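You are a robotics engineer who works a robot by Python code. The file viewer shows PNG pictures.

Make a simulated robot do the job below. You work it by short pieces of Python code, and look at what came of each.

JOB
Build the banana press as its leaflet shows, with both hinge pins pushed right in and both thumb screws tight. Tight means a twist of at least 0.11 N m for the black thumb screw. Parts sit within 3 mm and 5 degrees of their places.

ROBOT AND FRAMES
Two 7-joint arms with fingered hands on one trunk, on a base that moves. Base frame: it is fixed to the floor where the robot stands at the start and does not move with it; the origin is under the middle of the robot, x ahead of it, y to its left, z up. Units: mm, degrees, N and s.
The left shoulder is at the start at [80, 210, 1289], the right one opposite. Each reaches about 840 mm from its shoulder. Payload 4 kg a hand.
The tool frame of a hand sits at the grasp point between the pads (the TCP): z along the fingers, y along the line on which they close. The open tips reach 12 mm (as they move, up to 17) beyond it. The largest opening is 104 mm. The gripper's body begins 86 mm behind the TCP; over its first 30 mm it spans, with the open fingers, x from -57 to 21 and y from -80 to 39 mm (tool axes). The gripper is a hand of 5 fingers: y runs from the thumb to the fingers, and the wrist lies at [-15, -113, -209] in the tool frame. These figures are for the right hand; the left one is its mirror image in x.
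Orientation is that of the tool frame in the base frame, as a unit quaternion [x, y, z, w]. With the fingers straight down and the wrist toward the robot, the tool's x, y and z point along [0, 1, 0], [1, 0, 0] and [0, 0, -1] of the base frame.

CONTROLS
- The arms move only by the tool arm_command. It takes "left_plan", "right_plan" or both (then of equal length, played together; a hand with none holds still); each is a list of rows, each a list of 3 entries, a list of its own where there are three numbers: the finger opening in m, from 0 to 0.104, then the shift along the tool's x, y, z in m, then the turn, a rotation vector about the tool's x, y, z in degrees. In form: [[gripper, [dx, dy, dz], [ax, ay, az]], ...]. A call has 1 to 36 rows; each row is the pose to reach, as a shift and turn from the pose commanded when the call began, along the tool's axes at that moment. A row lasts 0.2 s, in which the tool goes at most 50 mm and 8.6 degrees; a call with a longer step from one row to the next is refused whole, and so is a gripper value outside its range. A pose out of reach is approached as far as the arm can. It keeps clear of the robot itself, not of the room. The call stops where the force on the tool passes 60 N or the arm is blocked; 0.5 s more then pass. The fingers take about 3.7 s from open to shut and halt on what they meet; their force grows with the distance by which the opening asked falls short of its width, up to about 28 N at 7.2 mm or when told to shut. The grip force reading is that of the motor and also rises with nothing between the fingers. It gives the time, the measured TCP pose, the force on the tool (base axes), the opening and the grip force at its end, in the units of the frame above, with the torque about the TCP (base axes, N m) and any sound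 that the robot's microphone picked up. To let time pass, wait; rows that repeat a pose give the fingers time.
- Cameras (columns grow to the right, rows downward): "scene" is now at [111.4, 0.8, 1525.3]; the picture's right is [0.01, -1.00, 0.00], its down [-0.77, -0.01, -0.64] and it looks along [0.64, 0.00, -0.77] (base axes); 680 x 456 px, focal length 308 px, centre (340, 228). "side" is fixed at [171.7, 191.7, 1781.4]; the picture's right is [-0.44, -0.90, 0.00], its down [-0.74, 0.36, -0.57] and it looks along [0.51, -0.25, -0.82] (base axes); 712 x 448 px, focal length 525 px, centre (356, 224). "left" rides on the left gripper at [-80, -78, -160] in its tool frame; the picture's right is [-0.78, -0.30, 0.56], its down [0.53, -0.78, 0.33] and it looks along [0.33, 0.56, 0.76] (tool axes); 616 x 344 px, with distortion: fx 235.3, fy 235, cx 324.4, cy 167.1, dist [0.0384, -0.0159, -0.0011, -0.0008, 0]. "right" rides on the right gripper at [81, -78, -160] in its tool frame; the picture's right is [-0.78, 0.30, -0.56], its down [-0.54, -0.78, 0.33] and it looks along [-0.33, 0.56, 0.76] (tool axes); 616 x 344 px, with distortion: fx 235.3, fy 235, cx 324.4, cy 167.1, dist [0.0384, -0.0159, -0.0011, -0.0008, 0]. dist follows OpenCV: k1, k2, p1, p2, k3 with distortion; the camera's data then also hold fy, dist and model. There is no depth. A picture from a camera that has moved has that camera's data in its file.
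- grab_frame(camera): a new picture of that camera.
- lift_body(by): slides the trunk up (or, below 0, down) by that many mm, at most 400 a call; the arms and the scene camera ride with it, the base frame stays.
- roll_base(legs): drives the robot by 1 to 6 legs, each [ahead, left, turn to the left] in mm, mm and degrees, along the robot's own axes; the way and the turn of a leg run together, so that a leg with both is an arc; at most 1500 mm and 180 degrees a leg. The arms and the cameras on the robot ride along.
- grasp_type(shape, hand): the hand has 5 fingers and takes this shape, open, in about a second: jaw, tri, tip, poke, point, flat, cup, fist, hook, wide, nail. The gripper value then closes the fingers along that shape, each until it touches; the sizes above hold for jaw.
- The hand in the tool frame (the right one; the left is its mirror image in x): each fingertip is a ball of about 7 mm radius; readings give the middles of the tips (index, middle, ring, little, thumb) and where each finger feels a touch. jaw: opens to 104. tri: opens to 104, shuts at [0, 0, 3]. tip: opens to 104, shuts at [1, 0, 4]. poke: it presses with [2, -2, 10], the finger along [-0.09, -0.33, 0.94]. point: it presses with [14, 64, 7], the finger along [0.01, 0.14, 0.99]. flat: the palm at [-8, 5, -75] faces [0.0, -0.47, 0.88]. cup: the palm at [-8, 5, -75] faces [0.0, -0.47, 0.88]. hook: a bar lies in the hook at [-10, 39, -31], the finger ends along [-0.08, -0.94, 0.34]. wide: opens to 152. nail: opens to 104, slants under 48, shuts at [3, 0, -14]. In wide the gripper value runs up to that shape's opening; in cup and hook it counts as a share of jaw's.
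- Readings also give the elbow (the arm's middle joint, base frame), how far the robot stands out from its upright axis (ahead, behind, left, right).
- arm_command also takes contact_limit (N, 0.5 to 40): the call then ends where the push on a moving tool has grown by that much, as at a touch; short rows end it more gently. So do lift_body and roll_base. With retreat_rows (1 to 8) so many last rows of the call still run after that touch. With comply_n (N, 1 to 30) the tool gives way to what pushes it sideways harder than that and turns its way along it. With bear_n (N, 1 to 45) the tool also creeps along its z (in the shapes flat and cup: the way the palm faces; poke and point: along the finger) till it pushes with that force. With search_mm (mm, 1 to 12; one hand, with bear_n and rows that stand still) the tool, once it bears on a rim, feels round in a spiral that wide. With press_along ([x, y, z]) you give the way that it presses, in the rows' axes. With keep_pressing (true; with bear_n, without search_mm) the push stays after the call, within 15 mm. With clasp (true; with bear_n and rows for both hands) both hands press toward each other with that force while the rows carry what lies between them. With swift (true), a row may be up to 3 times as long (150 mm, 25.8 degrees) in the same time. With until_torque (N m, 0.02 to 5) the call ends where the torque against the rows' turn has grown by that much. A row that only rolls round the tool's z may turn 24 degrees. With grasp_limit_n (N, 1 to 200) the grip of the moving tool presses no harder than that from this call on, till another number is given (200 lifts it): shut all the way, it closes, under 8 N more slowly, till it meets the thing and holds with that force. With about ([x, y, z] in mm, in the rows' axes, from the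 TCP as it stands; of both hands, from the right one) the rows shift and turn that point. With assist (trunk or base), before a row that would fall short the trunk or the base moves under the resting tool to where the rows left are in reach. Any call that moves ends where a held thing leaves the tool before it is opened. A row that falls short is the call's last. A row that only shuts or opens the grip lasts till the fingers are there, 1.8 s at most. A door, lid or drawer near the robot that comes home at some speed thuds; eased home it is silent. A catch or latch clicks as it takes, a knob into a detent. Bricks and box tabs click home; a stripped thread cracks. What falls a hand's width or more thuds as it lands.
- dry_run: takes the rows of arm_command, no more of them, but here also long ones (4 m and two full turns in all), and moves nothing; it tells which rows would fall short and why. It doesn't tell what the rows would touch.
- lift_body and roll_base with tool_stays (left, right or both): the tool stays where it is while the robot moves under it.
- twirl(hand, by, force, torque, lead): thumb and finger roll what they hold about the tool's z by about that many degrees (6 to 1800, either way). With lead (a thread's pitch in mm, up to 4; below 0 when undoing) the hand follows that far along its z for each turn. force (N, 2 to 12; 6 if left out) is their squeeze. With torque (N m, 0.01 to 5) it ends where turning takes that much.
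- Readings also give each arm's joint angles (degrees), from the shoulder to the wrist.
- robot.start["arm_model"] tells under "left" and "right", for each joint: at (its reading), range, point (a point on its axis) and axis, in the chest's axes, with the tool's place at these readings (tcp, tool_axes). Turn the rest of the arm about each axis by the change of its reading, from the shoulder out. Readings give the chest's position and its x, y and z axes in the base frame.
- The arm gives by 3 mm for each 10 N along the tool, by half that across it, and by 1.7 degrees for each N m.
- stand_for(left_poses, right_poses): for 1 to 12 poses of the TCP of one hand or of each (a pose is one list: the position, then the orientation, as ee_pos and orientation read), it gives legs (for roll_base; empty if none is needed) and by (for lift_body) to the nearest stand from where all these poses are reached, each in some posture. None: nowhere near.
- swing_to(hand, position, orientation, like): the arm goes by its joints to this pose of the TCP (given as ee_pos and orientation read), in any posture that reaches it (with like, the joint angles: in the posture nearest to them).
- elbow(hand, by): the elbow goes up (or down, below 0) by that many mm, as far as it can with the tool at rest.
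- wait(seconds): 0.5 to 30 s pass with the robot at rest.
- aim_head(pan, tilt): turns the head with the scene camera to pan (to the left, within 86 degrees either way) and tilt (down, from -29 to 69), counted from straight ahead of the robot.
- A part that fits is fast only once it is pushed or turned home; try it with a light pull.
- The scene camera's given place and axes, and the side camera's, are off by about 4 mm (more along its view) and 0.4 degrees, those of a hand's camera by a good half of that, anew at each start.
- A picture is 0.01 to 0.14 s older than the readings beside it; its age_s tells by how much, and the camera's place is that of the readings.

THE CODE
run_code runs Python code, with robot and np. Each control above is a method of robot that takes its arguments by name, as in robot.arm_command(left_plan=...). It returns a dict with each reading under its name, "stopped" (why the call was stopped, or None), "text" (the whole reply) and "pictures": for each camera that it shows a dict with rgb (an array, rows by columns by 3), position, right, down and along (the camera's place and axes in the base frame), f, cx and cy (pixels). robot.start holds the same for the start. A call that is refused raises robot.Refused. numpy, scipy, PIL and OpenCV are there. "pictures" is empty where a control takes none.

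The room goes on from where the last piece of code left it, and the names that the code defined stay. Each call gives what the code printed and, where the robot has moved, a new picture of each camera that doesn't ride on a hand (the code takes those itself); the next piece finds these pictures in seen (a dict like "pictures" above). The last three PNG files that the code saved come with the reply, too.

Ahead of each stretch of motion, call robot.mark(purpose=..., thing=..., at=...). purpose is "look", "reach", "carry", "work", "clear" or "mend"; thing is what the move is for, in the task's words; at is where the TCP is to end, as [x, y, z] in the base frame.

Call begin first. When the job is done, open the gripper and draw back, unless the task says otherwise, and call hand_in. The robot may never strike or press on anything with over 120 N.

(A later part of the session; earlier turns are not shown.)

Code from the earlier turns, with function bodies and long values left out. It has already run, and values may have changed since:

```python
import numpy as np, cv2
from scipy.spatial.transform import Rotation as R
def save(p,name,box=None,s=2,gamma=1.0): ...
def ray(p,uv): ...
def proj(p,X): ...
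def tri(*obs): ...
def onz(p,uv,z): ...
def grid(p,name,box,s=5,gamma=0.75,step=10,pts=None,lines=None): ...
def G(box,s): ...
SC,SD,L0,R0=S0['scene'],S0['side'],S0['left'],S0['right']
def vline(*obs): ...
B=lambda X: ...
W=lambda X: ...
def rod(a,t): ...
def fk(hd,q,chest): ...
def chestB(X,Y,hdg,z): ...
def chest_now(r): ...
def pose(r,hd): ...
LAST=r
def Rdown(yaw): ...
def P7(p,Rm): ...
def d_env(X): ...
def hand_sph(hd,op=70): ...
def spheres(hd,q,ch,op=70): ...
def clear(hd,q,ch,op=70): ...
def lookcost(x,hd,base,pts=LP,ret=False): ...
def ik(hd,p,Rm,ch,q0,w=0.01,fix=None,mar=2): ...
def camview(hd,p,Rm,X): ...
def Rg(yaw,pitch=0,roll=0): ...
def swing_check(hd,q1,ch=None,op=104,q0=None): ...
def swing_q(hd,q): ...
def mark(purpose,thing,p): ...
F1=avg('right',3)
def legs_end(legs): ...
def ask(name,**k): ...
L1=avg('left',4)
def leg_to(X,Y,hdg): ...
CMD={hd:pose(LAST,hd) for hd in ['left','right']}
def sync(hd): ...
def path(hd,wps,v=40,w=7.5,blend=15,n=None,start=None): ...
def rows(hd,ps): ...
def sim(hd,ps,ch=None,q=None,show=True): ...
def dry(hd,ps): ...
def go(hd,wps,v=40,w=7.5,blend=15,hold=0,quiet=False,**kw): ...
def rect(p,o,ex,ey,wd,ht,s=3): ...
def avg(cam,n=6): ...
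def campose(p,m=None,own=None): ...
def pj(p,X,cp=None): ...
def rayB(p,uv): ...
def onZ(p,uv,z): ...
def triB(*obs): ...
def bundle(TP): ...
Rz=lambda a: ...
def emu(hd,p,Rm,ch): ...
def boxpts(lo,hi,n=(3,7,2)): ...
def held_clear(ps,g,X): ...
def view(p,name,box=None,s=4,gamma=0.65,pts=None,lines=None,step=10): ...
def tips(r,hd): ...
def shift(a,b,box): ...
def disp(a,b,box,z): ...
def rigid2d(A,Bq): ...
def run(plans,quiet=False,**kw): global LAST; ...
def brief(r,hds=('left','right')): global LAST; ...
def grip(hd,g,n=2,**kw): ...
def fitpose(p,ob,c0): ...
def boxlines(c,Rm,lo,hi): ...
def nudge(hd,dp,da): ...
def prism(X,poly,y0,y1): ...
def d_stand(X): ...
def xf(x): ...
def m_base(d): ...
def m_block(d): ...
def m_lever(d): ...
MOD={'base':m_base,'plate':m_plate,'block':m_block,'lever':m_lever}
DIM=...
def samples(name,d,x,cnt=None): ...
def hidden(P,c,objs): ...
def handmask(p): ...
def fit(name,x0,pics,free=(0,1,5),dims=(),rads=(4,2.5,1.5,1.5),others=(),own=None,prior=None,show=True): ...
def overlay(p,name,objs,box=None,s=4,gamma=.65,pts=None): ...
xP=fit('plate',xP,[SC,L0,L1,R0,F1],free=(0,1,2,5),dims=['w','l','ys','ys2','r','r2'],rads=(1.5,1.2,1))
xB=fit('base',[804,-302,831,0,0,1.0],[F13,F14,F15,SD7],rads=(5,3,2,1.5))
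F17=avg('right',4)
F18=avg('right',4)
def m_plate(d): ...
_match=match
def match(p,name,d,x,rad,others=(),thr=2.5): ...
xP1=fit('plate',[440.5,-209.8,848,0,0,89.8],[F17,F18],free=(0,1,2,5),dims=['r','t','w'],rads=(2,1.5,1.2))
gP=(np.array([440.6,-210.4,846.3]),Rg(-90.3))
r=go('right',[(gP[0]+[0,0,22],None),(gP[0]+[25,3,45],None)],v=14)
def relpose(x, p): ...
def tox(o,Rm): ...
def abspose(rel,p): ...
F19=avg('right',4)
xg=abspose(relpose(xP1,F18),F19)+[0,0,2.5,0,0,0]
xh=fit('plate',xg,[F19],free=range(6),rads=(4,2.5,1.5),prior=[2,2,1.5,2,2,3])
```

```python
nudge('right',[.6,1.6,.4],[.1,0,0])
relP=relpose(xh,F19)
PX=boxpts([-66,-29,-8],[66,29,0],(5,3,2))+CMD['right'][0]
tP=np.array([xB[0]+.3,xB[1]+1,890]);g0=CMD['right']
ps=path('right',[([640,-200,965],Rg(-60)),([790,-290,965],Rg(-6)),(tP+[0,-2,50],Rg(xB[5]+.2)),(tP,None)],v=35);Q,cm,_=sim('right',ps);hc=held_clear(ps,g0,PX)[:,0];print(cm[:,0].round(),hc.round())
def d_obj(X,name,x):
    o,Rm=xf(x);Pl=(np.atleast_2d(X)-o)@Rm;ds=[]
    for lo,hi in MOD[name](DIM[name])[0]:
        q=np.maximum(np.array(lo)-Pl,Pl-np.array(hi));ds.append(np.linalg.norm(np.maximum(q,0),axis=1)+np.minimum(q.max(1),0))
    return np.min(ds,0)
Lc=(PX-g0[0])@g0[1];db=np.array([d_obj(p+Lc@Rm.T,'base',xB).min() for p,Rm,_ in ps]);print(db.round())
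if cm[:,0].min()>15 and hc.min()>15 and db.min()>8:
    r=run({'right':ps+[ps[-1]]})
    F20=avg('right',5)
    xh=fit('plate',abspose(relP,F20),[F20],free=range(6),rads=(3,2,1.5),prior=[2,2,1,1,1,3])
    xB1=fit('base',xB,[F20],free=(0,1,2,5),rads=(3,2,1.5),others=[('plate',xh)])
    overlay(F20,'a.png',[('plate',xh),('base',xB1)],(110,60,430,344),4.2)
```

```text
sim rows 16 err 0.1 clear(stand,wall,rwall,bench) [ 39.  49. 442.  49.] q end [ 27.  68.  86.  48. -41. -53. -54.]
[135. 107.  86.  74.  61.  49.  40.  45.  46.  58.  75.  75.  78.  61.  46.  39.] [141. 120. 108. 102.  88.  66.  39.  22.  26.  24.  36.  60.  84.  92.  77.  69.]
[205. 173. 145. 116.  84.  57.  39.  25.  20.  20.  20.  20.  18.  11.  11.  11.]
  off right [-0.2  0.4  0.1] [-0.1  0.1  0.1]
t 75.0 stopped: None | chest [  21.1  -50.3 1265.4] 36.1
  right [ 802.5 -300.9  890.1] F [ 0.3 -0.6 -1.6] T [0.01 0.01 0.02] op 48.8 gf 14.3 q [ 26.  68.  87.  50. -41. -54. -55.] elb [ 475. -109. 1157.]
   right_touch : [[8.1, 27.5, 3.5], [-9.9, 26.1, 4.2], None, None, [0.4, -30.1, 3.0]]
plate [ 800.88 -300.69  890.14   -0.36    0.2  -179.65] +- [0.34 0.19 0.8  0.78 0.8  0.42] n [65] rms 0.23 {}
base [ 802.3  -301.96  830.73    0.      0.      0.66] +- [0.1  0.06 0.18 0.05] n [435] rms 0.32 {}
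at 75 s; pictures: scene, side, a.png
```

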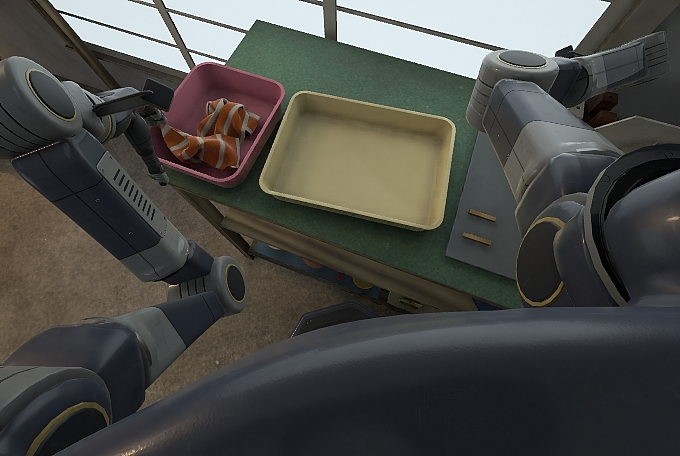

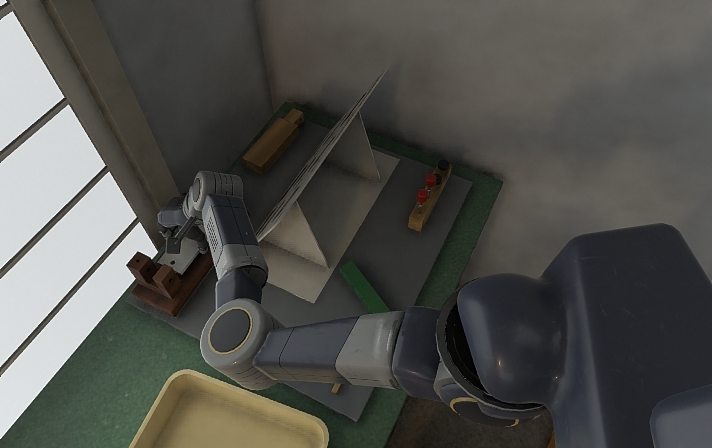

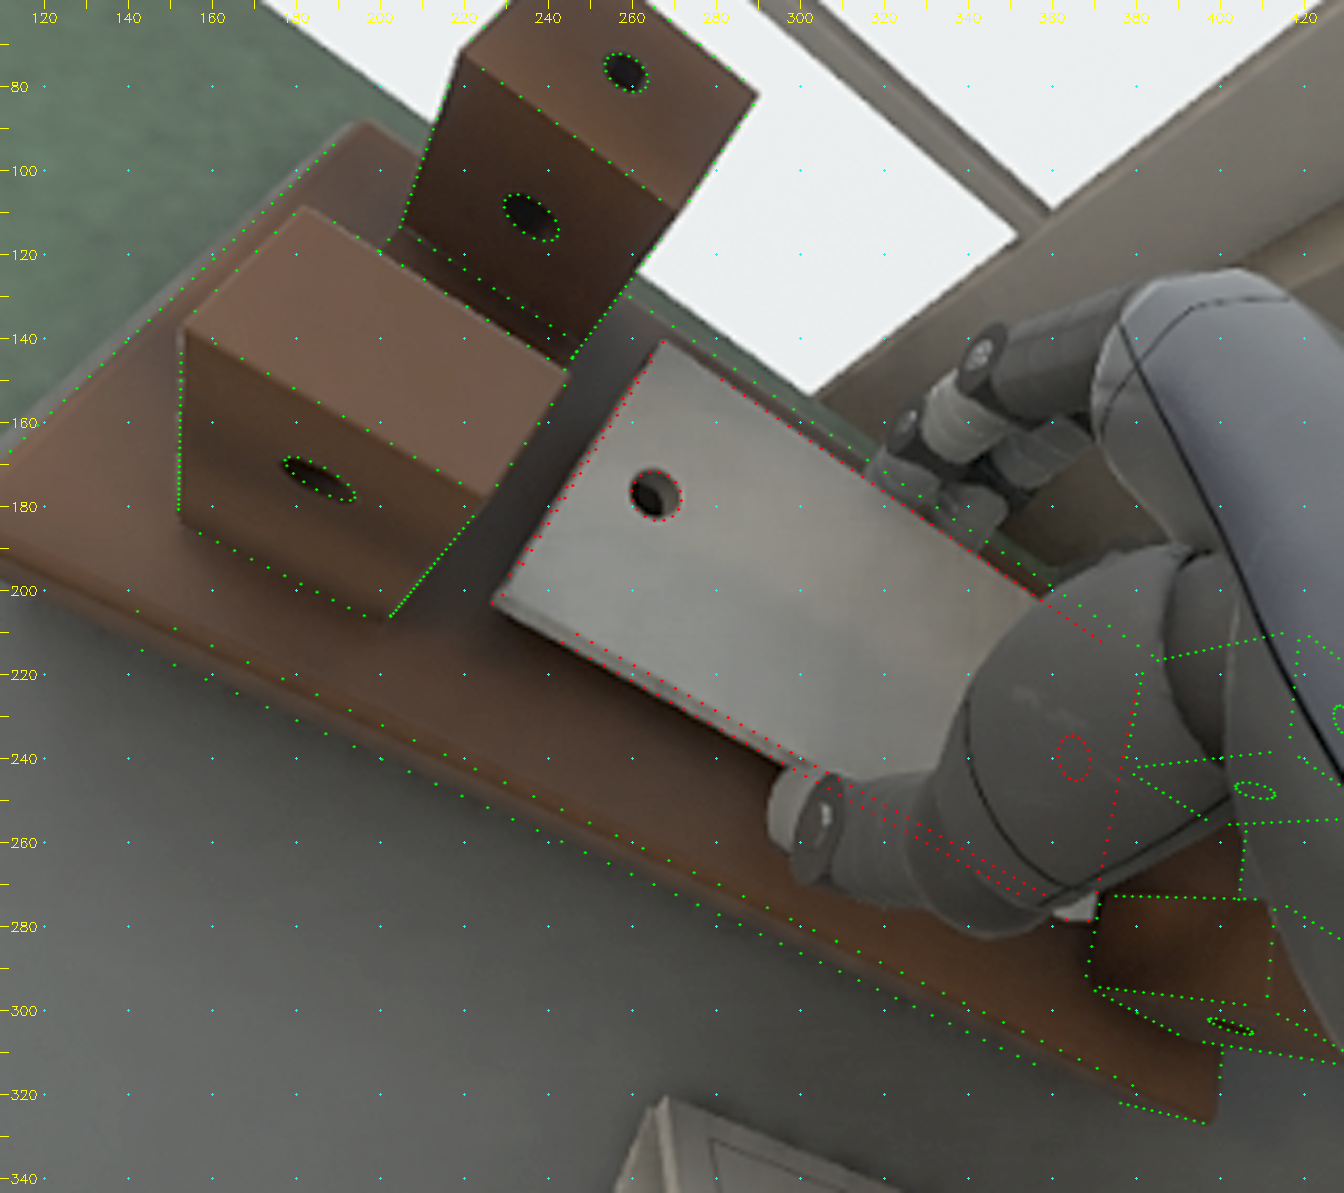

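```python
p0,R0c=CMD['right'];d=np.r_[xB1[:2]-xh[:2],0];Rn=Rz(0.3)@R0c
r=go('right',[(p0+d+[0,0,-5],Rn),(p0+d+[0,0,-18],Rn)],v=2.2,blend=0,contact_limit=3.5)
F21=avg('right',5)
xh=fit('plate',abspose(relP,F21),[F21],free=range(6),rads=(3,2,1.5),prior=[2,2,1,1,1,3])
xB1=fit('base',xB,[F21],free=(0,1,2,5),rads=(3,2,1.5),others=[('plate',xh)])
overlay(F21,'a.png',[('plate',xh),('base',xB1)],(110,60,430,344),4.2)
```

```text
off right [1.  1.6 6.1] [ 0.   0.  -0.2]
t 77.4 stopped: stopped in row 9 (right hand): the force on the tool changed by as much as was asked; the commanded pose now lies on the row's line, as far along as the tool got | chest [  20.8  -50.2 1265.4] 36.1
  right [ 805.2 -300.9  878.1] F [-0.1 -0.3  0.4] T [0.04 0.02 0.  ] op 49.2 gf 13.6 q [ 28.  67.  86.  47. -40. -52. -55.] elb [ 476. -112. 1148.]
   right_touch : [[8.2, 25.8, 3.9], [-8.7, 26.4, 3.0], None, None, [0.6, -30.3, 2.3]]
   stopped in row 9 (right hand) : the force on the tool changed by as much as was asked; the commanded pose now lies on the row's line, as far along as the tool got
plate [ 804.68 -302.47  878.33   -0.27    0.39 -178.85] +- [0.33 0.2  0.8  0.81 0.83 0.39] n [65] rms 0.29 {}
base [ 803.23 -303.51  831.15    0.      0.      0.6 ] +- [0.09 0.06 0.17 0.05] n [414] rms 0.3 {}
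at 77 s; pictures: scene, side, a.png
```

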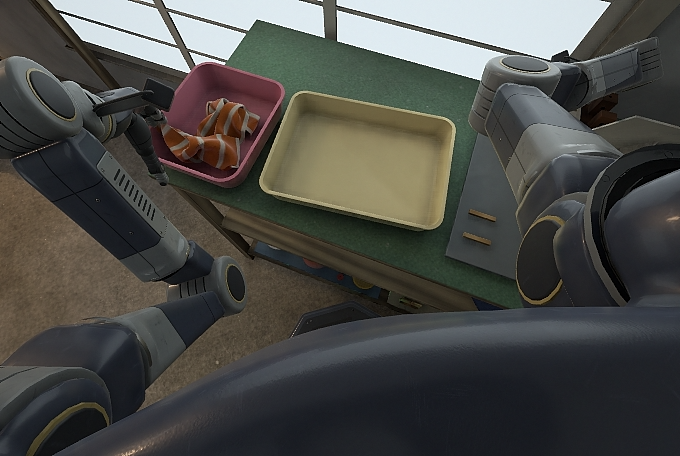

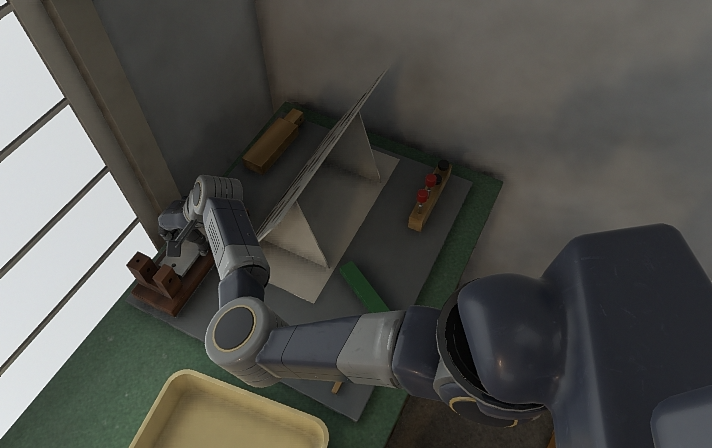

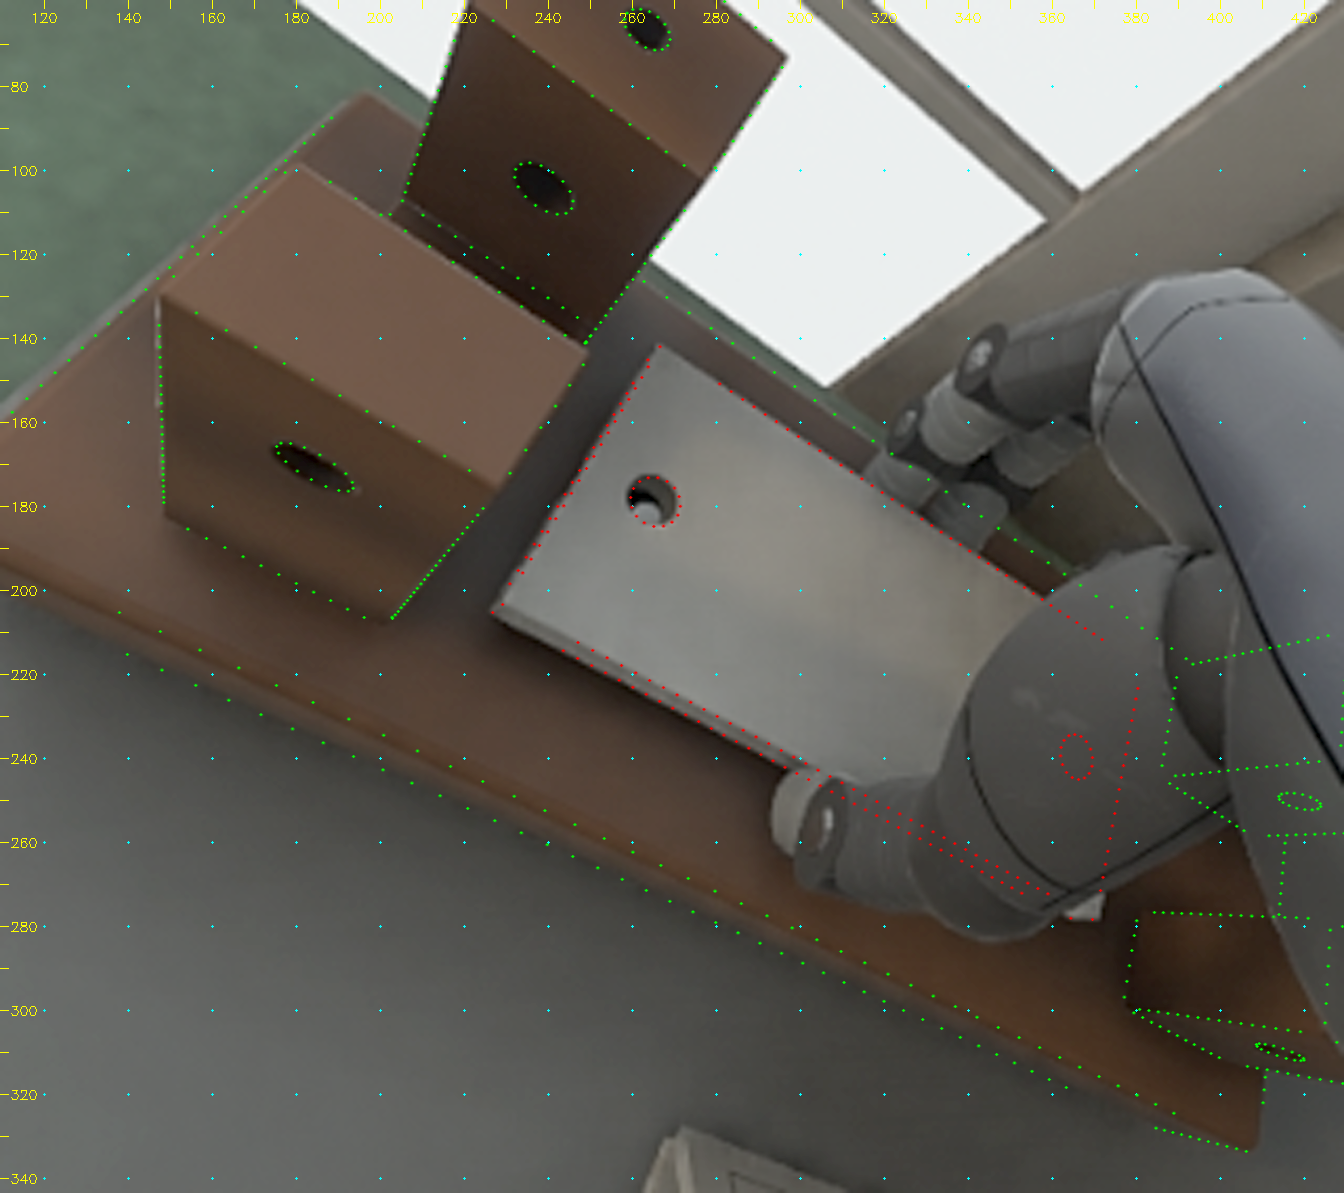

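```python
mark('work','white plate',[804,-302,873])
p0,R0c=CMD['right'];d=np.array([-1.1,-.9,0]);Rn=Rz(-0.25)@R0c
r=go('right',[(p0+d+[0,0,-.5],Rn),(p0+d+[0,0,-7],Rn)],v=1.5,blend=0,contact_limit=8)
F21=avg('right',5)
xh=fit('plate',abspose(relP,F21),[F21],free=range(6),rads=(3,2,1.5),prior=[2,2,1,1,1,3])
xB1=fit('base',xB,[F21],free=(0,1,2,5),rads=(3,2,1.5),others=[('plate',xh)])
overlay(F21,'a.png',[('plate',xh),('base',xB1)],(110,60,430,344),4.2)
```

```text
off right [ 0.1 -0.2  7.3] [ 0.3 -0.3  0.4]
t 79.1 stopped: stopped in row 6 (right hand): the force on the tool changed by as much as was asked; the commanded pose now lies on the row's line, as far along as the tool got | chest [  20.5  -50.2 1265.3] 36.1
  right [ 804.2 -302.   878.4] F [-0.3  0.3  1.5] T [ 0.04 -0.05  0.01] op 48.7 gf 13.5 q [ 28.  67.  86.  47. -40. -52. -55.] elb [ 477. -115. 1149.]
   right_touch : [[9.1, 26.5, 5.4], [-8.3, 26.0, 3.0], None, None, [1.1, -30.6, 3.0]]
   stopped in row 6 (right hand) : the force on the tool changed by as much as was asked; the commanded pose now lies on the row's line, as far along as the tool got
plate [ 801.04 -301.95  877.98    0.04    0.36 -179.47] +- [0.33 0.19 0.8  0.81 0.82 0.4 ] n [65] rms 0.26 {}
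base [ 801.25 -302.23  831.37    0.      0.      0.63] +- [0.09 0.06 0.17 0.05] n [412] rms 0.32 {}
at 79 s; pictures: scene, side, a.png
```

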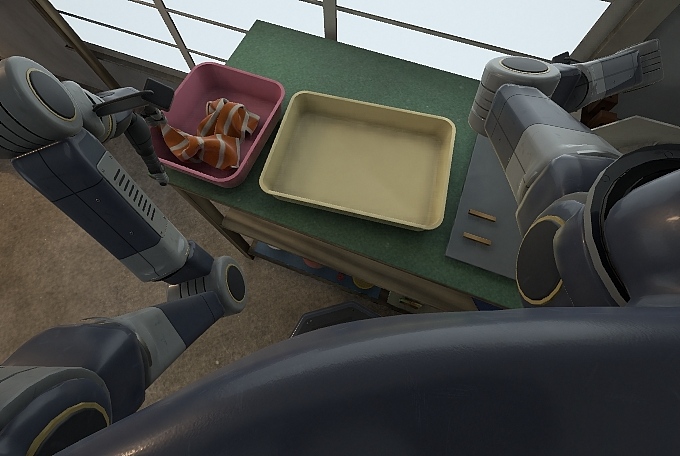

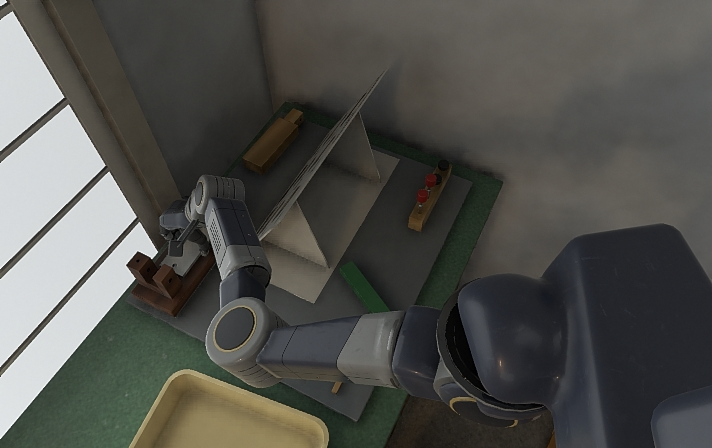

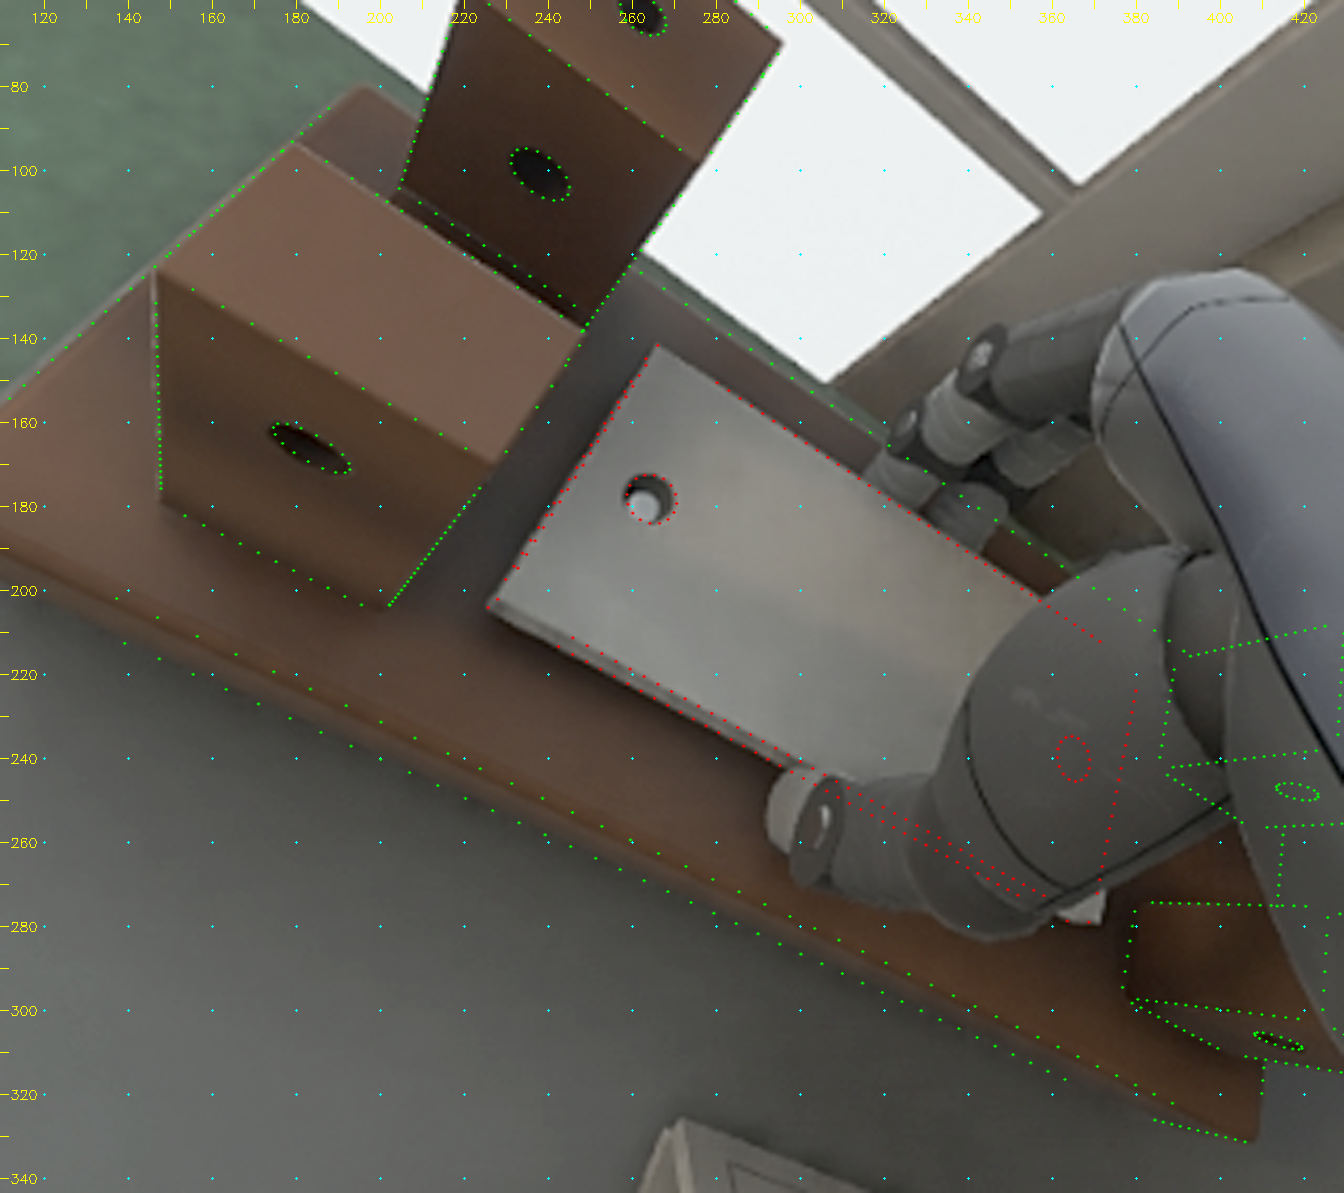

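```python
r=grip('right',70,1)
F22=avg('right',5)
xB1=fit('base',xB,[F22],free=(0,1,2,5),rads=(3,2,1.5),others=[('plate',xh)])
for z in (41,46.6):
    x2=fit('plate',xB1+[0,0,z,0,0,0],[F22],free=(2,3,4),rads=(3,2,1.5),prior=[5,2,2]);print(x2[2]-xB1[2])
overlay(F22,'a.png',[('plate',x2),('base',xB1)],(110,60,430,344),4.2)
for y in (-42,42):
    o,Rm=xf(xB);sim('right',path('right',[(o+Rm@[0,y,56],None)]))
```

```text
off right [-0.5 -1.6 -0.8] [-0.1  0.1  0. ]
t 80.6 stopped: None | chest [  20.9  -50.4 1265.4] 36.1
  right [ 803.7 -303.7  877.6] F [0.7 0.1 0.6] T [-0.04 -0.01 -0.05] op 69.9 gf 0.2 q [ 28.  67.  86.  48. -39. -52. -56.] elb [ 475. -114. 1149.]
   right_mean force : [0.28 0.17 1.17]
base [ 803.62 -303.12  831.21    0.      0.      0.65] +- [0.1  0.06 0.18 0.06] n [377] rms 0.3 {}
plate [ 803.62 -303.12  873.11   -0.94    0.12    0.65] +- [0.92 1.18 1.08] n [66] rms 0.43 {}
41.901384375398834
plate [ 803.62 -303.12  881.13   -1.47    0.27    0.65] +- [0.8  1.1  1.89] n [46] rms 0.3 {}
49.91768068142915
sim rows 2 err 0.0 clear(stand,wall,rwall,bench) [ 15.  30. 399.  42.] q end [ 35.  69.  85.  43. -40. -53. -57.]
sim rows 2 err 0.0 clear(stand,wall,rwall,bench) [ 46.  31. 462.  42.] q end [ 20.  67.  87.  52. -40. -52. -52.]
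at 81 s; pictures: scene, side, a.png
```

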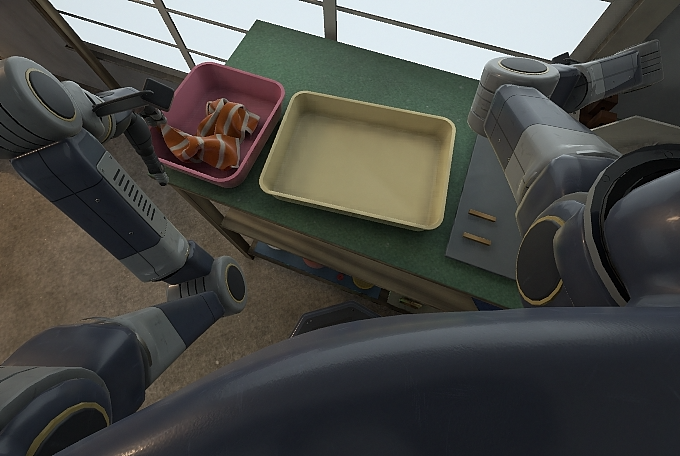

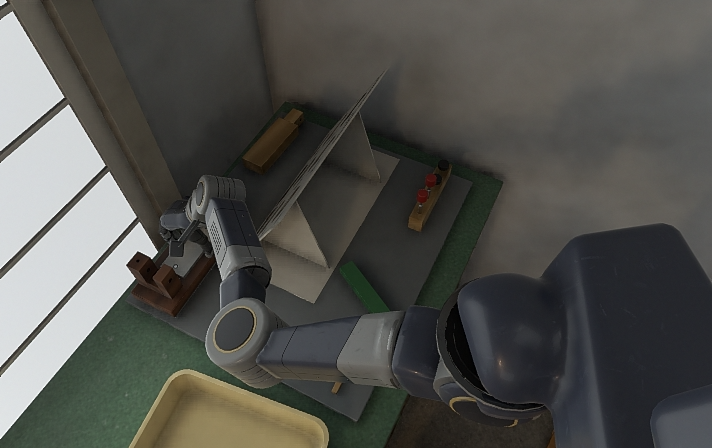

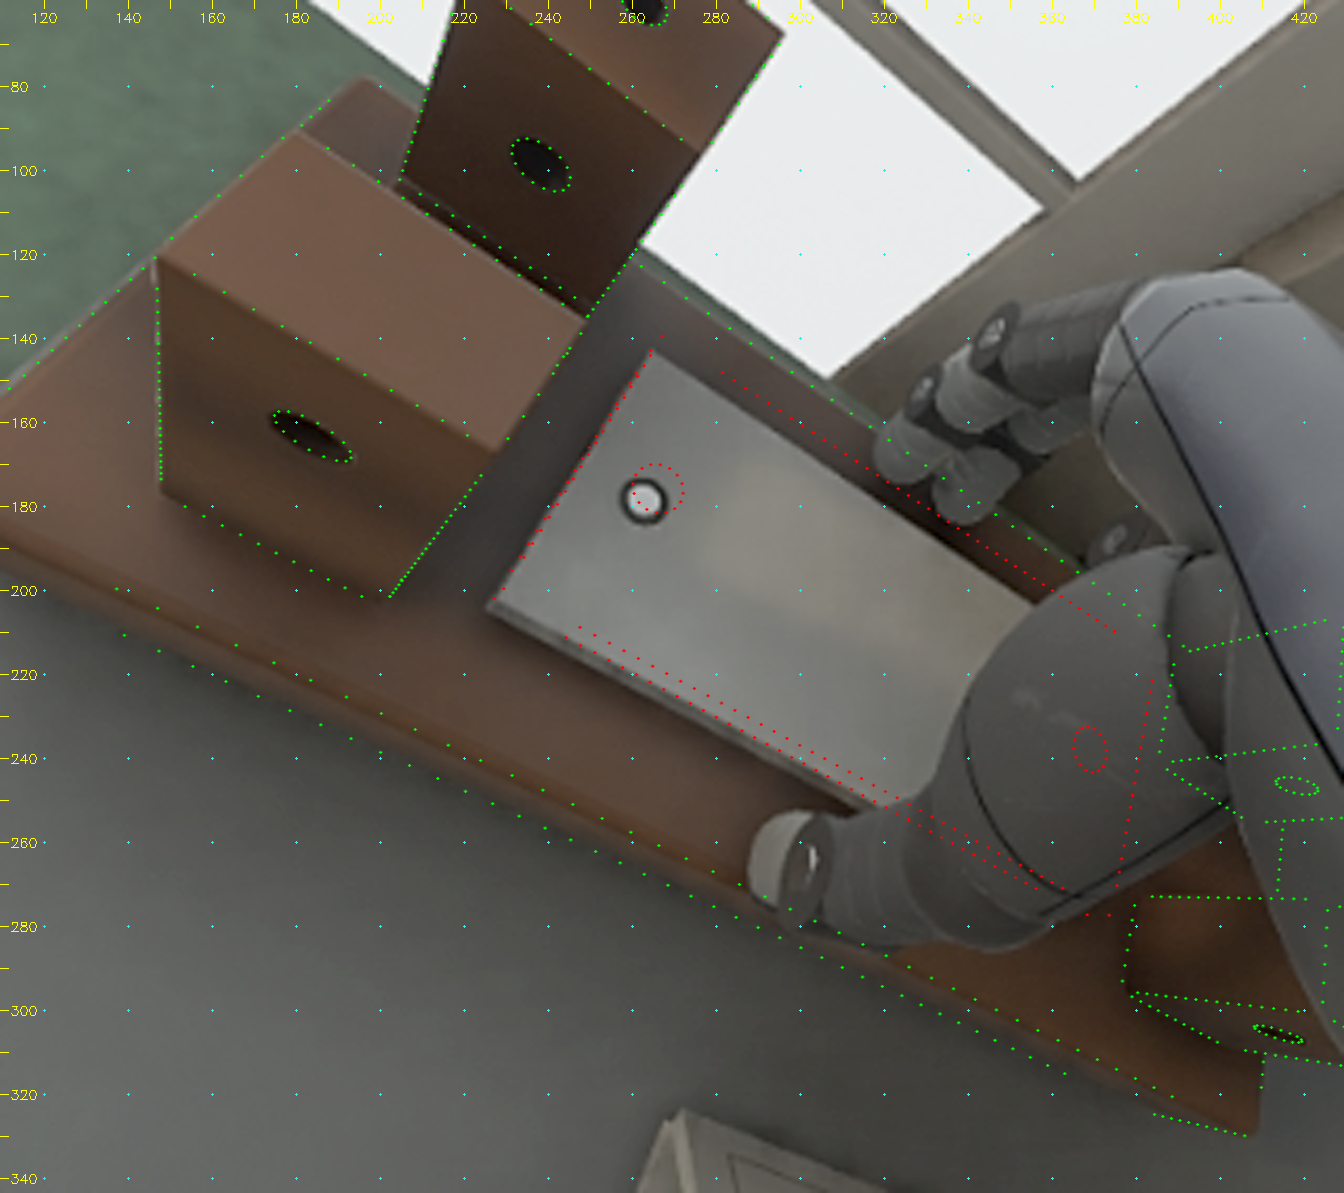

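```python
from scipy.optimize import minimize_scalar
PV=np.array([30.5,94.85])
def supports(kind):
    if kind=='corner': S=np.array([[x,y] for x in(-48,48) for y in(-133,133)],float)
    else: S=np.array([[x,y] for x in np.linspace(-40,40,4) for y in np.linspace(-120,120,9)])
    return S
def loads(S,lift,F):
    A=np.c_[np.ones(len(S)),S].T;b=np.array([16-lift,16*1.5-lift*PV[0]+F[0]*85,16*6-lift*PV[1]+F[1]*85])
    from scipy.optimize import nnls
    return nnls(np.vstack([A*np.array([[50],[1],[1]]),np.eye(len(S))*2]),np.r_[b*[50,1,1],np.zeros(len(S))])[0]
def slide(x,pts,kind='corner',tau=150,lift=4,mu=.65,sgn=1):
    c=np.array(x[:2],float);th=x[5];S=supports(kind);out=[];F=np.zeros(2)
    for q in pts:
        Rm=Rz(th)[:2,:2];v=Rm.T@(q-(c+Rm@PV));N=loads(S,lift,F);J=np.c_[-(S-PV)[:,1],(S-PV)[:,0]]
        w=minimize_scalar(lambda w:mu*N@np.linalg.norm(v+w*J,axis=1)-sgn*tau*w,bounds=(-.2,.2),method='bounded',options=dict(xatol=1e-6)).x
        V=v+w*J;F=.5*F+.5*mu*N@(V/(np.linalg.norm(V,axis=1)[:,None]+.05))
        th+=np.degrees(w);c=q-Rz(th)[:2,:2]@PV;out.append([*c,th,np.linalg.norm(F)])
    return np.array(out)
OUT=np.vstack([np.linspace(a,b,30) for a,b in [([-49,-134],[-49,134.5]),([-49,134.5],[49,134.5]),([49,134.5],[49,-134]),([49,-134],[-49,-134])]])
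TRAYP=np.vstack([np.linspace([400,-122],[640,-96],25),[[655,-89],[665,-80],[671,-66],[672,-50]],np.linspace([672,-50],[655,60],10)])
def gaps(s):
    P=OUT@Rz(s[2])[:2,:2].T+s[:2];q=np.c_[P[:,0]-722,P[:,1]+317]
    return [(np.linalg.norm(np.maximum(q,0),axis=1)+np.minimum(q.max(1),0)).min(),np.linalg.norm(P[:,None]-TRAYP,axis=2).min(),902-P[:,0].max()]
def poly(wp,step=3):
    wp=np.array(wp,float);s=np.r_[0,np.cumsum(np.linalg.norm(np.diff(wp,axis=0),axis=1))];t=np.linspace(0,s[-1],int(s[-1]/step)+1)[1:]
    return np.c_[np.interp(t,s,wp[:,0]),np.interp(t,s,wp[:,1])]
h0=xB[:2]+Rz(xB[5])[:2,:2]@PV;print(h0)
for wp in ([h0,[800,-150],[755,-112],[700,-115],[650,-150],[595,-180]],[h0,[815,-150],[780,-95],[730,-95],[660,-145],[595,-175]]):
  for kind in('corner','uni'):
    for tau in (0,150,300):
        o=slide(xB,poly(wp),kind,tau);g=np.array([gaps(s) for s in o])
        print(kind,tau,'end',o[-1,:3].round(),'theta',o[::15,2].round(),'Fmax',o[:,3].max().round(1),'gaps',g.min(0).round())
```

```text
[ 831.785 -207.034]
corner 0 end [ 666. -250.   63.] theta [ 1.  9. 17. 26. 36. 46. 57.] Fmax 7.0 gaps [-8.  5. 39.]
corner 150 end [ 671. -245.   67.] theta [ 1. 10. 19. 29. 39. 50. 61.] Fmax 6.7 gaps [ 0.  5. 31.]
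corner 300 end [ 676. -238.   72.] theta [ 1. 12. 22. 33. 44. 55. 66.] Fmax 6.4 gaps [12.  4. 19.]
uni 0 end [ 693. -195.   99.] theta [ 1. 15. 29. 43. 59. 74. 90.] Fmax 7.2 gaps [32.  4. -7.]
uni 150 end [ 694. -169.  114.] theta [  2.  18.  35.  51.  70.  88. 105.] Fmax 7.1 gaps [ 32.   4. -28.]
uni 300 end [ 686. -139.  132.] theta [  2.  22.  43.  62.  84. 106. 124.] Fmax 7.4 gaps [ 32.   7. -50.]
corner 0 end [ 669. -242.   65.] theta [ 1.  7. 14. 22. 32. 42. 53. 63.] Fmax 7.3 gaps [-3.  3. 32.]
corner 150 end [ 674. -235.   71.] theta [ 1.  9. 17. 26. 36. 47. 58. 68.] Fmax 7.1 gaps [13.  6. 18.]
corner 300 end [ 681. -226.   77.] theta [ 1. 11. 21. 31. 42. 53. 63. 74.] Fmax 6.8 gaps [31.  5.  1.]
uni 0 end [ 693. -190.   99.] theta [ 1. 12. 23. 35. 51. 65. 81. 95.] Fmax 7.4 gaps [ 32.   5. -11.]
uni 150 end [ 694. -162.  115.] theta [  1.  15.  29.  43.  61.  79.  97. 112.] Fmax 7.4 gaps [ 32.   6. -35.]
uni 300 end [ 685. -132.  133.] theta [  2.  20.  37.  54.  76.  97. 117. 131.] Fmax 7.5 gaps [ 33.   3. -59.]
at 81 s; pictures: none, as the robot has not moved
```

```python
def d_env(X):
    X=np.atleast_2d(X)
    db=np.where((X[:,0]<293)&(X[:,2]>830),np.hypot(293-X[:,0],X[:,2]-830),np.maximum(293-X[:,0],X[:,2]-830))
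    dw=np.minimum(915-X[:,0],np.where(X[:,1]<-335,902-X[:,0],np.hypot(np.maximum(902-X[:,0],0),X[:,1]+335)))
    return np.stack([d_stand(X),dw,X[:,1]+808,db],1)
def hand_obj(hd,ps,name,x,idx=None):
    out=[]
    for p,Rm,g in ps:
        S=hand_sph(hd,g);S=S if idx is None else S[idx];out.append((d_obj(p+S[:,:3]@Rm.T,name,x)-S[:,3]).min())
    return np.array(out).round()
gH=(np.r_[h0,912],Rg(xB[5]-90,0,20))
p0=CMD['right'][0]
ps=path('right',[(p0+[-3,0,55],None),([795,-275,975],Rg(-25,0,10),64),(gH[0]+[-14,0,55],gH[1],60)],v=30);Q,cm,_=sim('right',ps+path('right',[gH],start=ps[-1][:2]));print(cm[:,1].round(),hand_obj('right',ps,'base',xB));x=dry('right',ps)
if cm[:,:2].min()>10 and 'every row' in x['text']:
    mark('reach','press base',gH[0]);r=run({'right':ps})
    F23=avg('right',4);SD8=avg('side',4)
    xB1=fit('base',xB,[F23],free=(0,1,2,5),rads=(3,2,1.5),others=[('plate',xB+[0,0,41,0,0,0])])
    x2=fit('plate',xB1+[0,0,41,0,0,0],[F23],free=(0,1,2,3,5),rads=(2,1.5),prior=[2,2,3,2,2],others=[('base',xB1)]);print(x2-xB1)
    overlay(F23,'a.png',[('plate',x2),('base',xB1)],(200,100,460,344),5)
    view(SD8,'b.png',(110,160,270,330),7,.6)
```

```text
sim rows 18 err 0.1 clear(stand,wall,rwall,bench) [ 39.  33. 441.  50.] q end [  12.   67.   70.   31. -101.  -63.  103.]
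[35. 36. 40. 45. 50. 56. 60. 62. 64. 67. 70. 74. 72. 61. 51. 46. 40. 33.] [16. 44. 56. 52. 44. 40. 35. 28. 24. 23. 22. 22. 24. 22. 24. 20.]
dry: every row is in reach
right fingertips at the last pose, as now bent (base frame): [[808.0, 304.0, 964.0], [795.0, 294.0, 958.0], [737.0, 311.0, 1009.0], [726.0, 303.0, 1013.0], [749.0, 366.0, 962.0]]
  off right [-1.9  0.9 -2.1] [-0.4  0.3 -0.3]
t 84.2 stopped: None | chest [  20.6  -50.8 1265. ] 36.1
  right [ 815.8 -206.1  964.9] F [-0.2  0.2  0.5] T [ 0.   -0.03  0.  ] op 60.5 gf 0.0 q [   5.   71.   74.   45. -101.  -65.   93.] elb [ 437.  -16. 1161.]
base [ 803.13 -303.18  830.17    0.      0.      0.77] +- [0.12 0.22 0.43 0.07] n [365] rms 0.31 {}
plate [ 802.54 -303.22  871.67   -0.24    0.      0.63] +- [0.31 1.18 2.03 0.92 0.38] n [39] rms 0.17 {}
[-0.59  -0.038 41.5   -0.243  0.    -0.144]
at 84 s; pictures: scene, side, a.png, b.png
```

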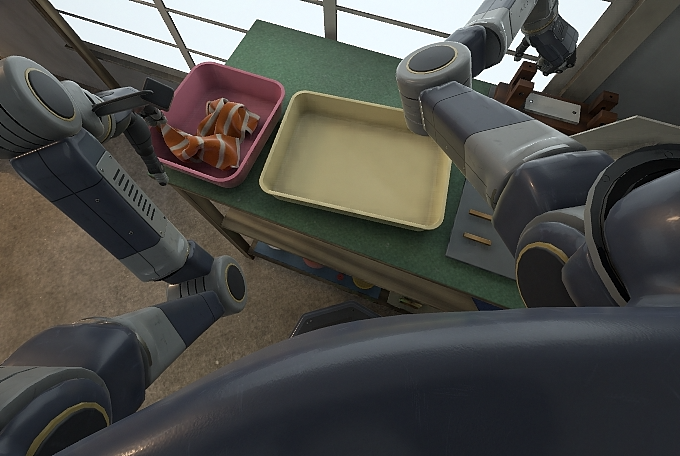

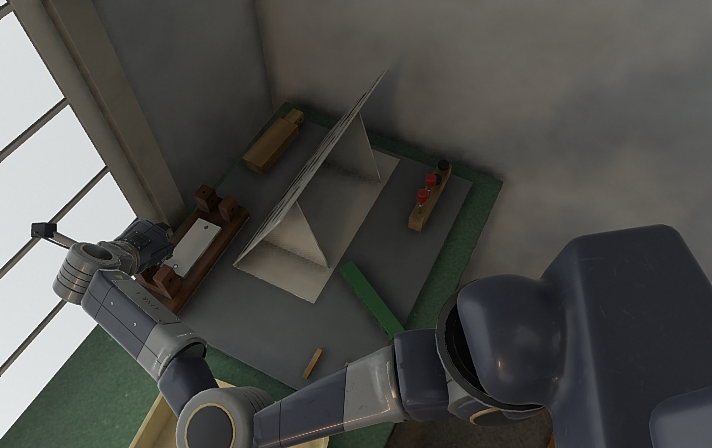

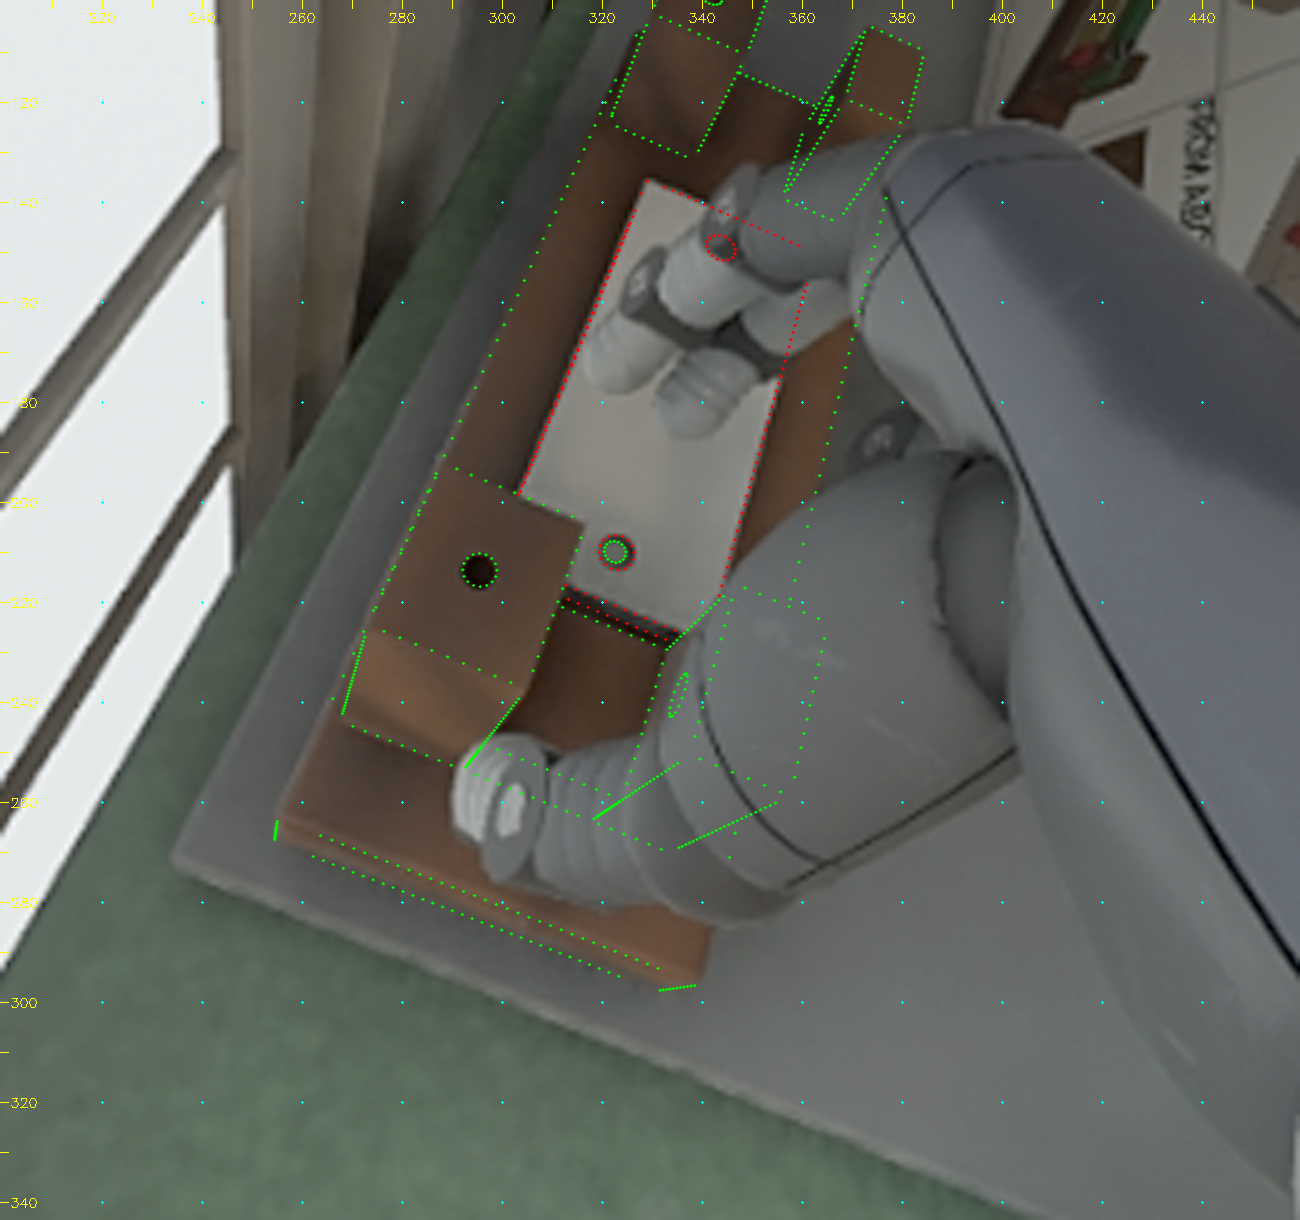

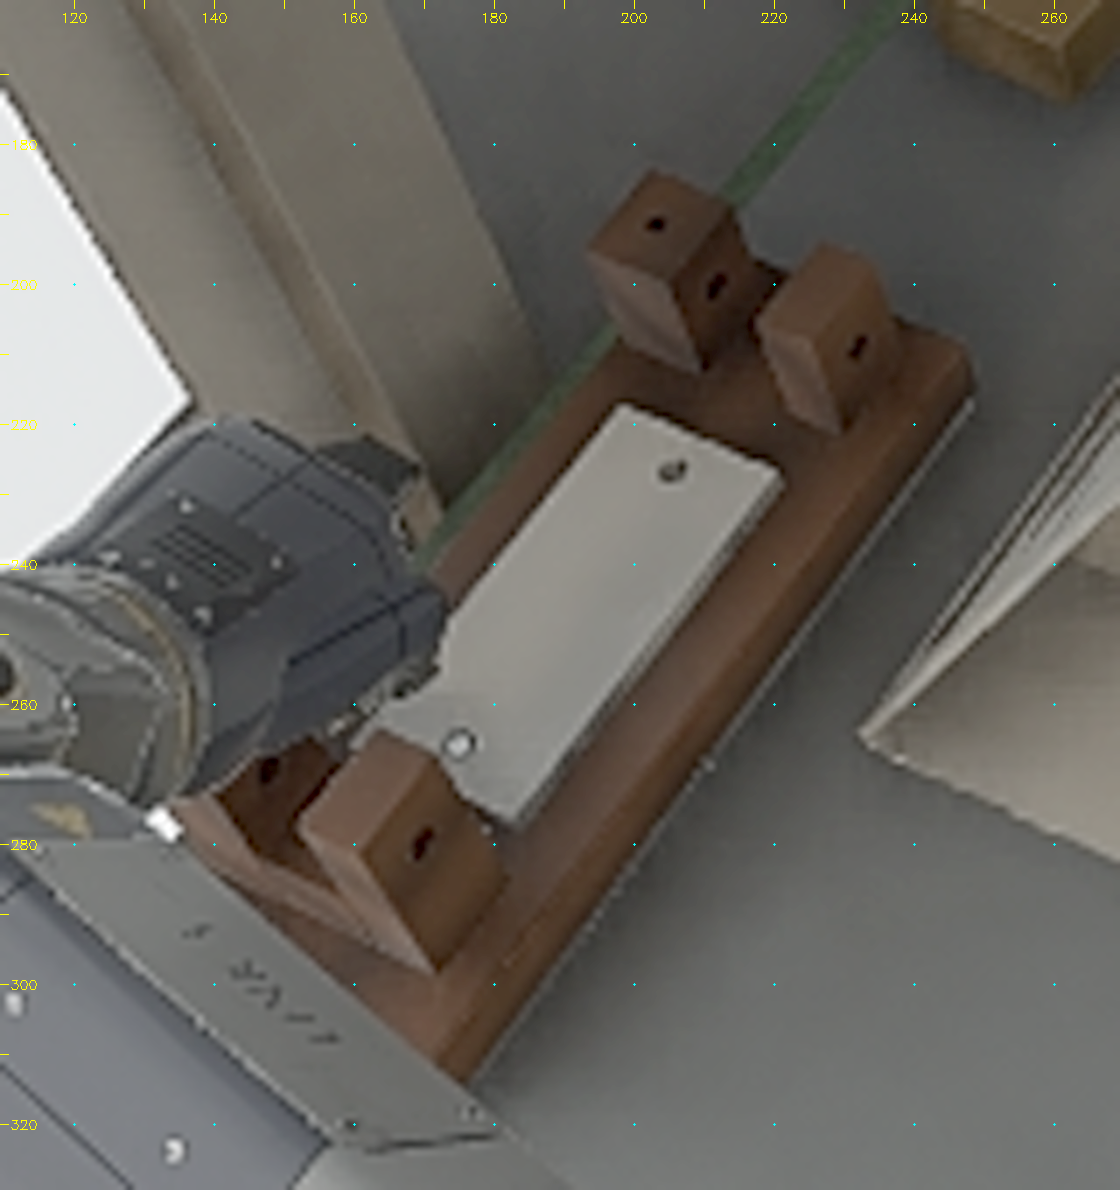

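```python
nudge('right',[-1.4,.7,-1.5],[-.3,.25,-.25])
h0=np.array([832.2,-207.4]);gH=(np.r_[h0+[-1,0],918],Rg(-89.3,0,20))
r=go('right',[(gH[0]+[-5,0,25],gH[1],56),gH],v=15,blend=5)
r=grip('right',0,1,grasp_limit_n=200);print(r['right_fingertips'])
mark('carry','press base',[595,-178,924])
r=go('right',[(gH[0]+[0,1,7],None),([813,-155,926],Rg(-76,0,20))],v=7,w=3,blend=3)
def track(th,pic=None):
    F=avg('right',3);p,_=pose(LAST,'right');best=None
    for dth in (-8,-4,0,4,8):
      for dx,dy in ((0,0),(4,-3),(-4,-3),(0,-7)):
        x=np.r_[p[:2]+Rz(th)[:2,:2]@[dx,dy]-Rz(th+dth)[:2,:2]@PV,831,0,0,th+dth];x=fit('base',x,[F],rads=(8,5,3),show=False);i,uv,n,w,_=match(F,'base',DIM['base'],x,1.);sc_=w.sum()
        if best is None or sc_>best[0]: best=(sc_,x)
    x=fit('base',best[1],[F],free=range(6),rads=(3,2,1.5));print('gaps',np.round(gaps(x[[0,1,5]])),'post',x[:2]+Rz(x[5])[:2,:2]@PV)
    overlay(F,'a.png',[('base',x)],None,2.2);return x,F
def matmove():
    S=avg('side',2)
    for n,box,z in [('rack',(400,155,457,235),860),('stand foot',(297,282,332,310),830),('mat NR',(460,172,482,200),828)]:
        try: print(n,*disp(SD8,S,box,z))
        except Exception as e: print(n,'fail')
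xB2,F=track(12);matmove()
```

```text
off right [0.  0.  1.2] [-0.1 -0.1  0.2]
t 85.4 stopped: None | chest [  21.   -50.4 1266.7] 36.1
  right [ 831.2 -207.4  919.2] F [0.1 0.7 1.6] T [-0.06  0.13 -0.01] op 55.9 gf 0.0 q [  11.   68.   73.   34. -103.  -62.  102.] elb [ 447.  -40. 1150.]
   right_touch : [None, None, [-36.1, 16.1, -33.8], [-44.7, 11.4, -39.1], None]
  off right [0.6 0.2 0.3] [-0.1  0.   0.4]
t 87.5 stopped: None | chest [  21.1  -50.1 1266.6] 36.1
  right [ 831.8 -207.2  918.3] F [1.2 0.9 1.9] T [0.   0.07 0.09] op 26.7 gf 28.2 q [  11.   68.   73.   34. -103.  -62.  102.] elb [ 447.  -40. 1150.]
   right_mean force : [ 0.75 -0.12  2.16]
   right_touch : [[8.6, 17.3, 4.4], [-8.8, 17.0, 3.3], [-35.9, 15.9, -33.9], [-46.9, 12.9, -39.0], [0.4, -16.3, 3.3]]
[[7.4, 20.8, 4.2], [-9.1, 20.9, 3.5], [-25.2, -7.7, -61.8], [-36.5, -6.7, -66.9], [-0.5, -22.3, 2.7]]
  off right [-0.5 -4.  -7.8] [-0.7  0.4 -0.7]
t 90.0 stopped: None | chest [  22.4  -51.5 1266.4] 36.1
  right [ 812.5 -159.   918.2] F [-2.1 -7.  -8.8] T [-0.08 -0.01 -0.2 ] op 24.8 gf 28.7 q [ -1.  65.  76.  49. -96. -55.  85.] elb [ 407.    4. 1132.]
   right_touch : [[9.7, 18.0, 4.1], [-7.4, 18.9, 3.8], None, None, [0.2, -16.1, 3.1]]
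base [ 800.6  -260.73  829.53   -0.59   -0.25   10.2 ] +- [0.27 0.3  0.46 0.17 0.23 0.06] n [385] rms 0.33 {}
gaps [38. 85. 29.] post [ 813.819 -161.977]
rack 0.956 [-0.14  0.06] [ 422. -649.  860.] [0.2 0.3 0. ]
stand foot 0.987 [-0.08  0.3 ] [ 536. -334.  830.] [-0.2  0.7  0. ]
mat NR 0.972 [-0.04  0.  ] [ 350. -741.  828.] [0.1 0.  0. ]
at 90 s; pictures: scene, side, a.png
```

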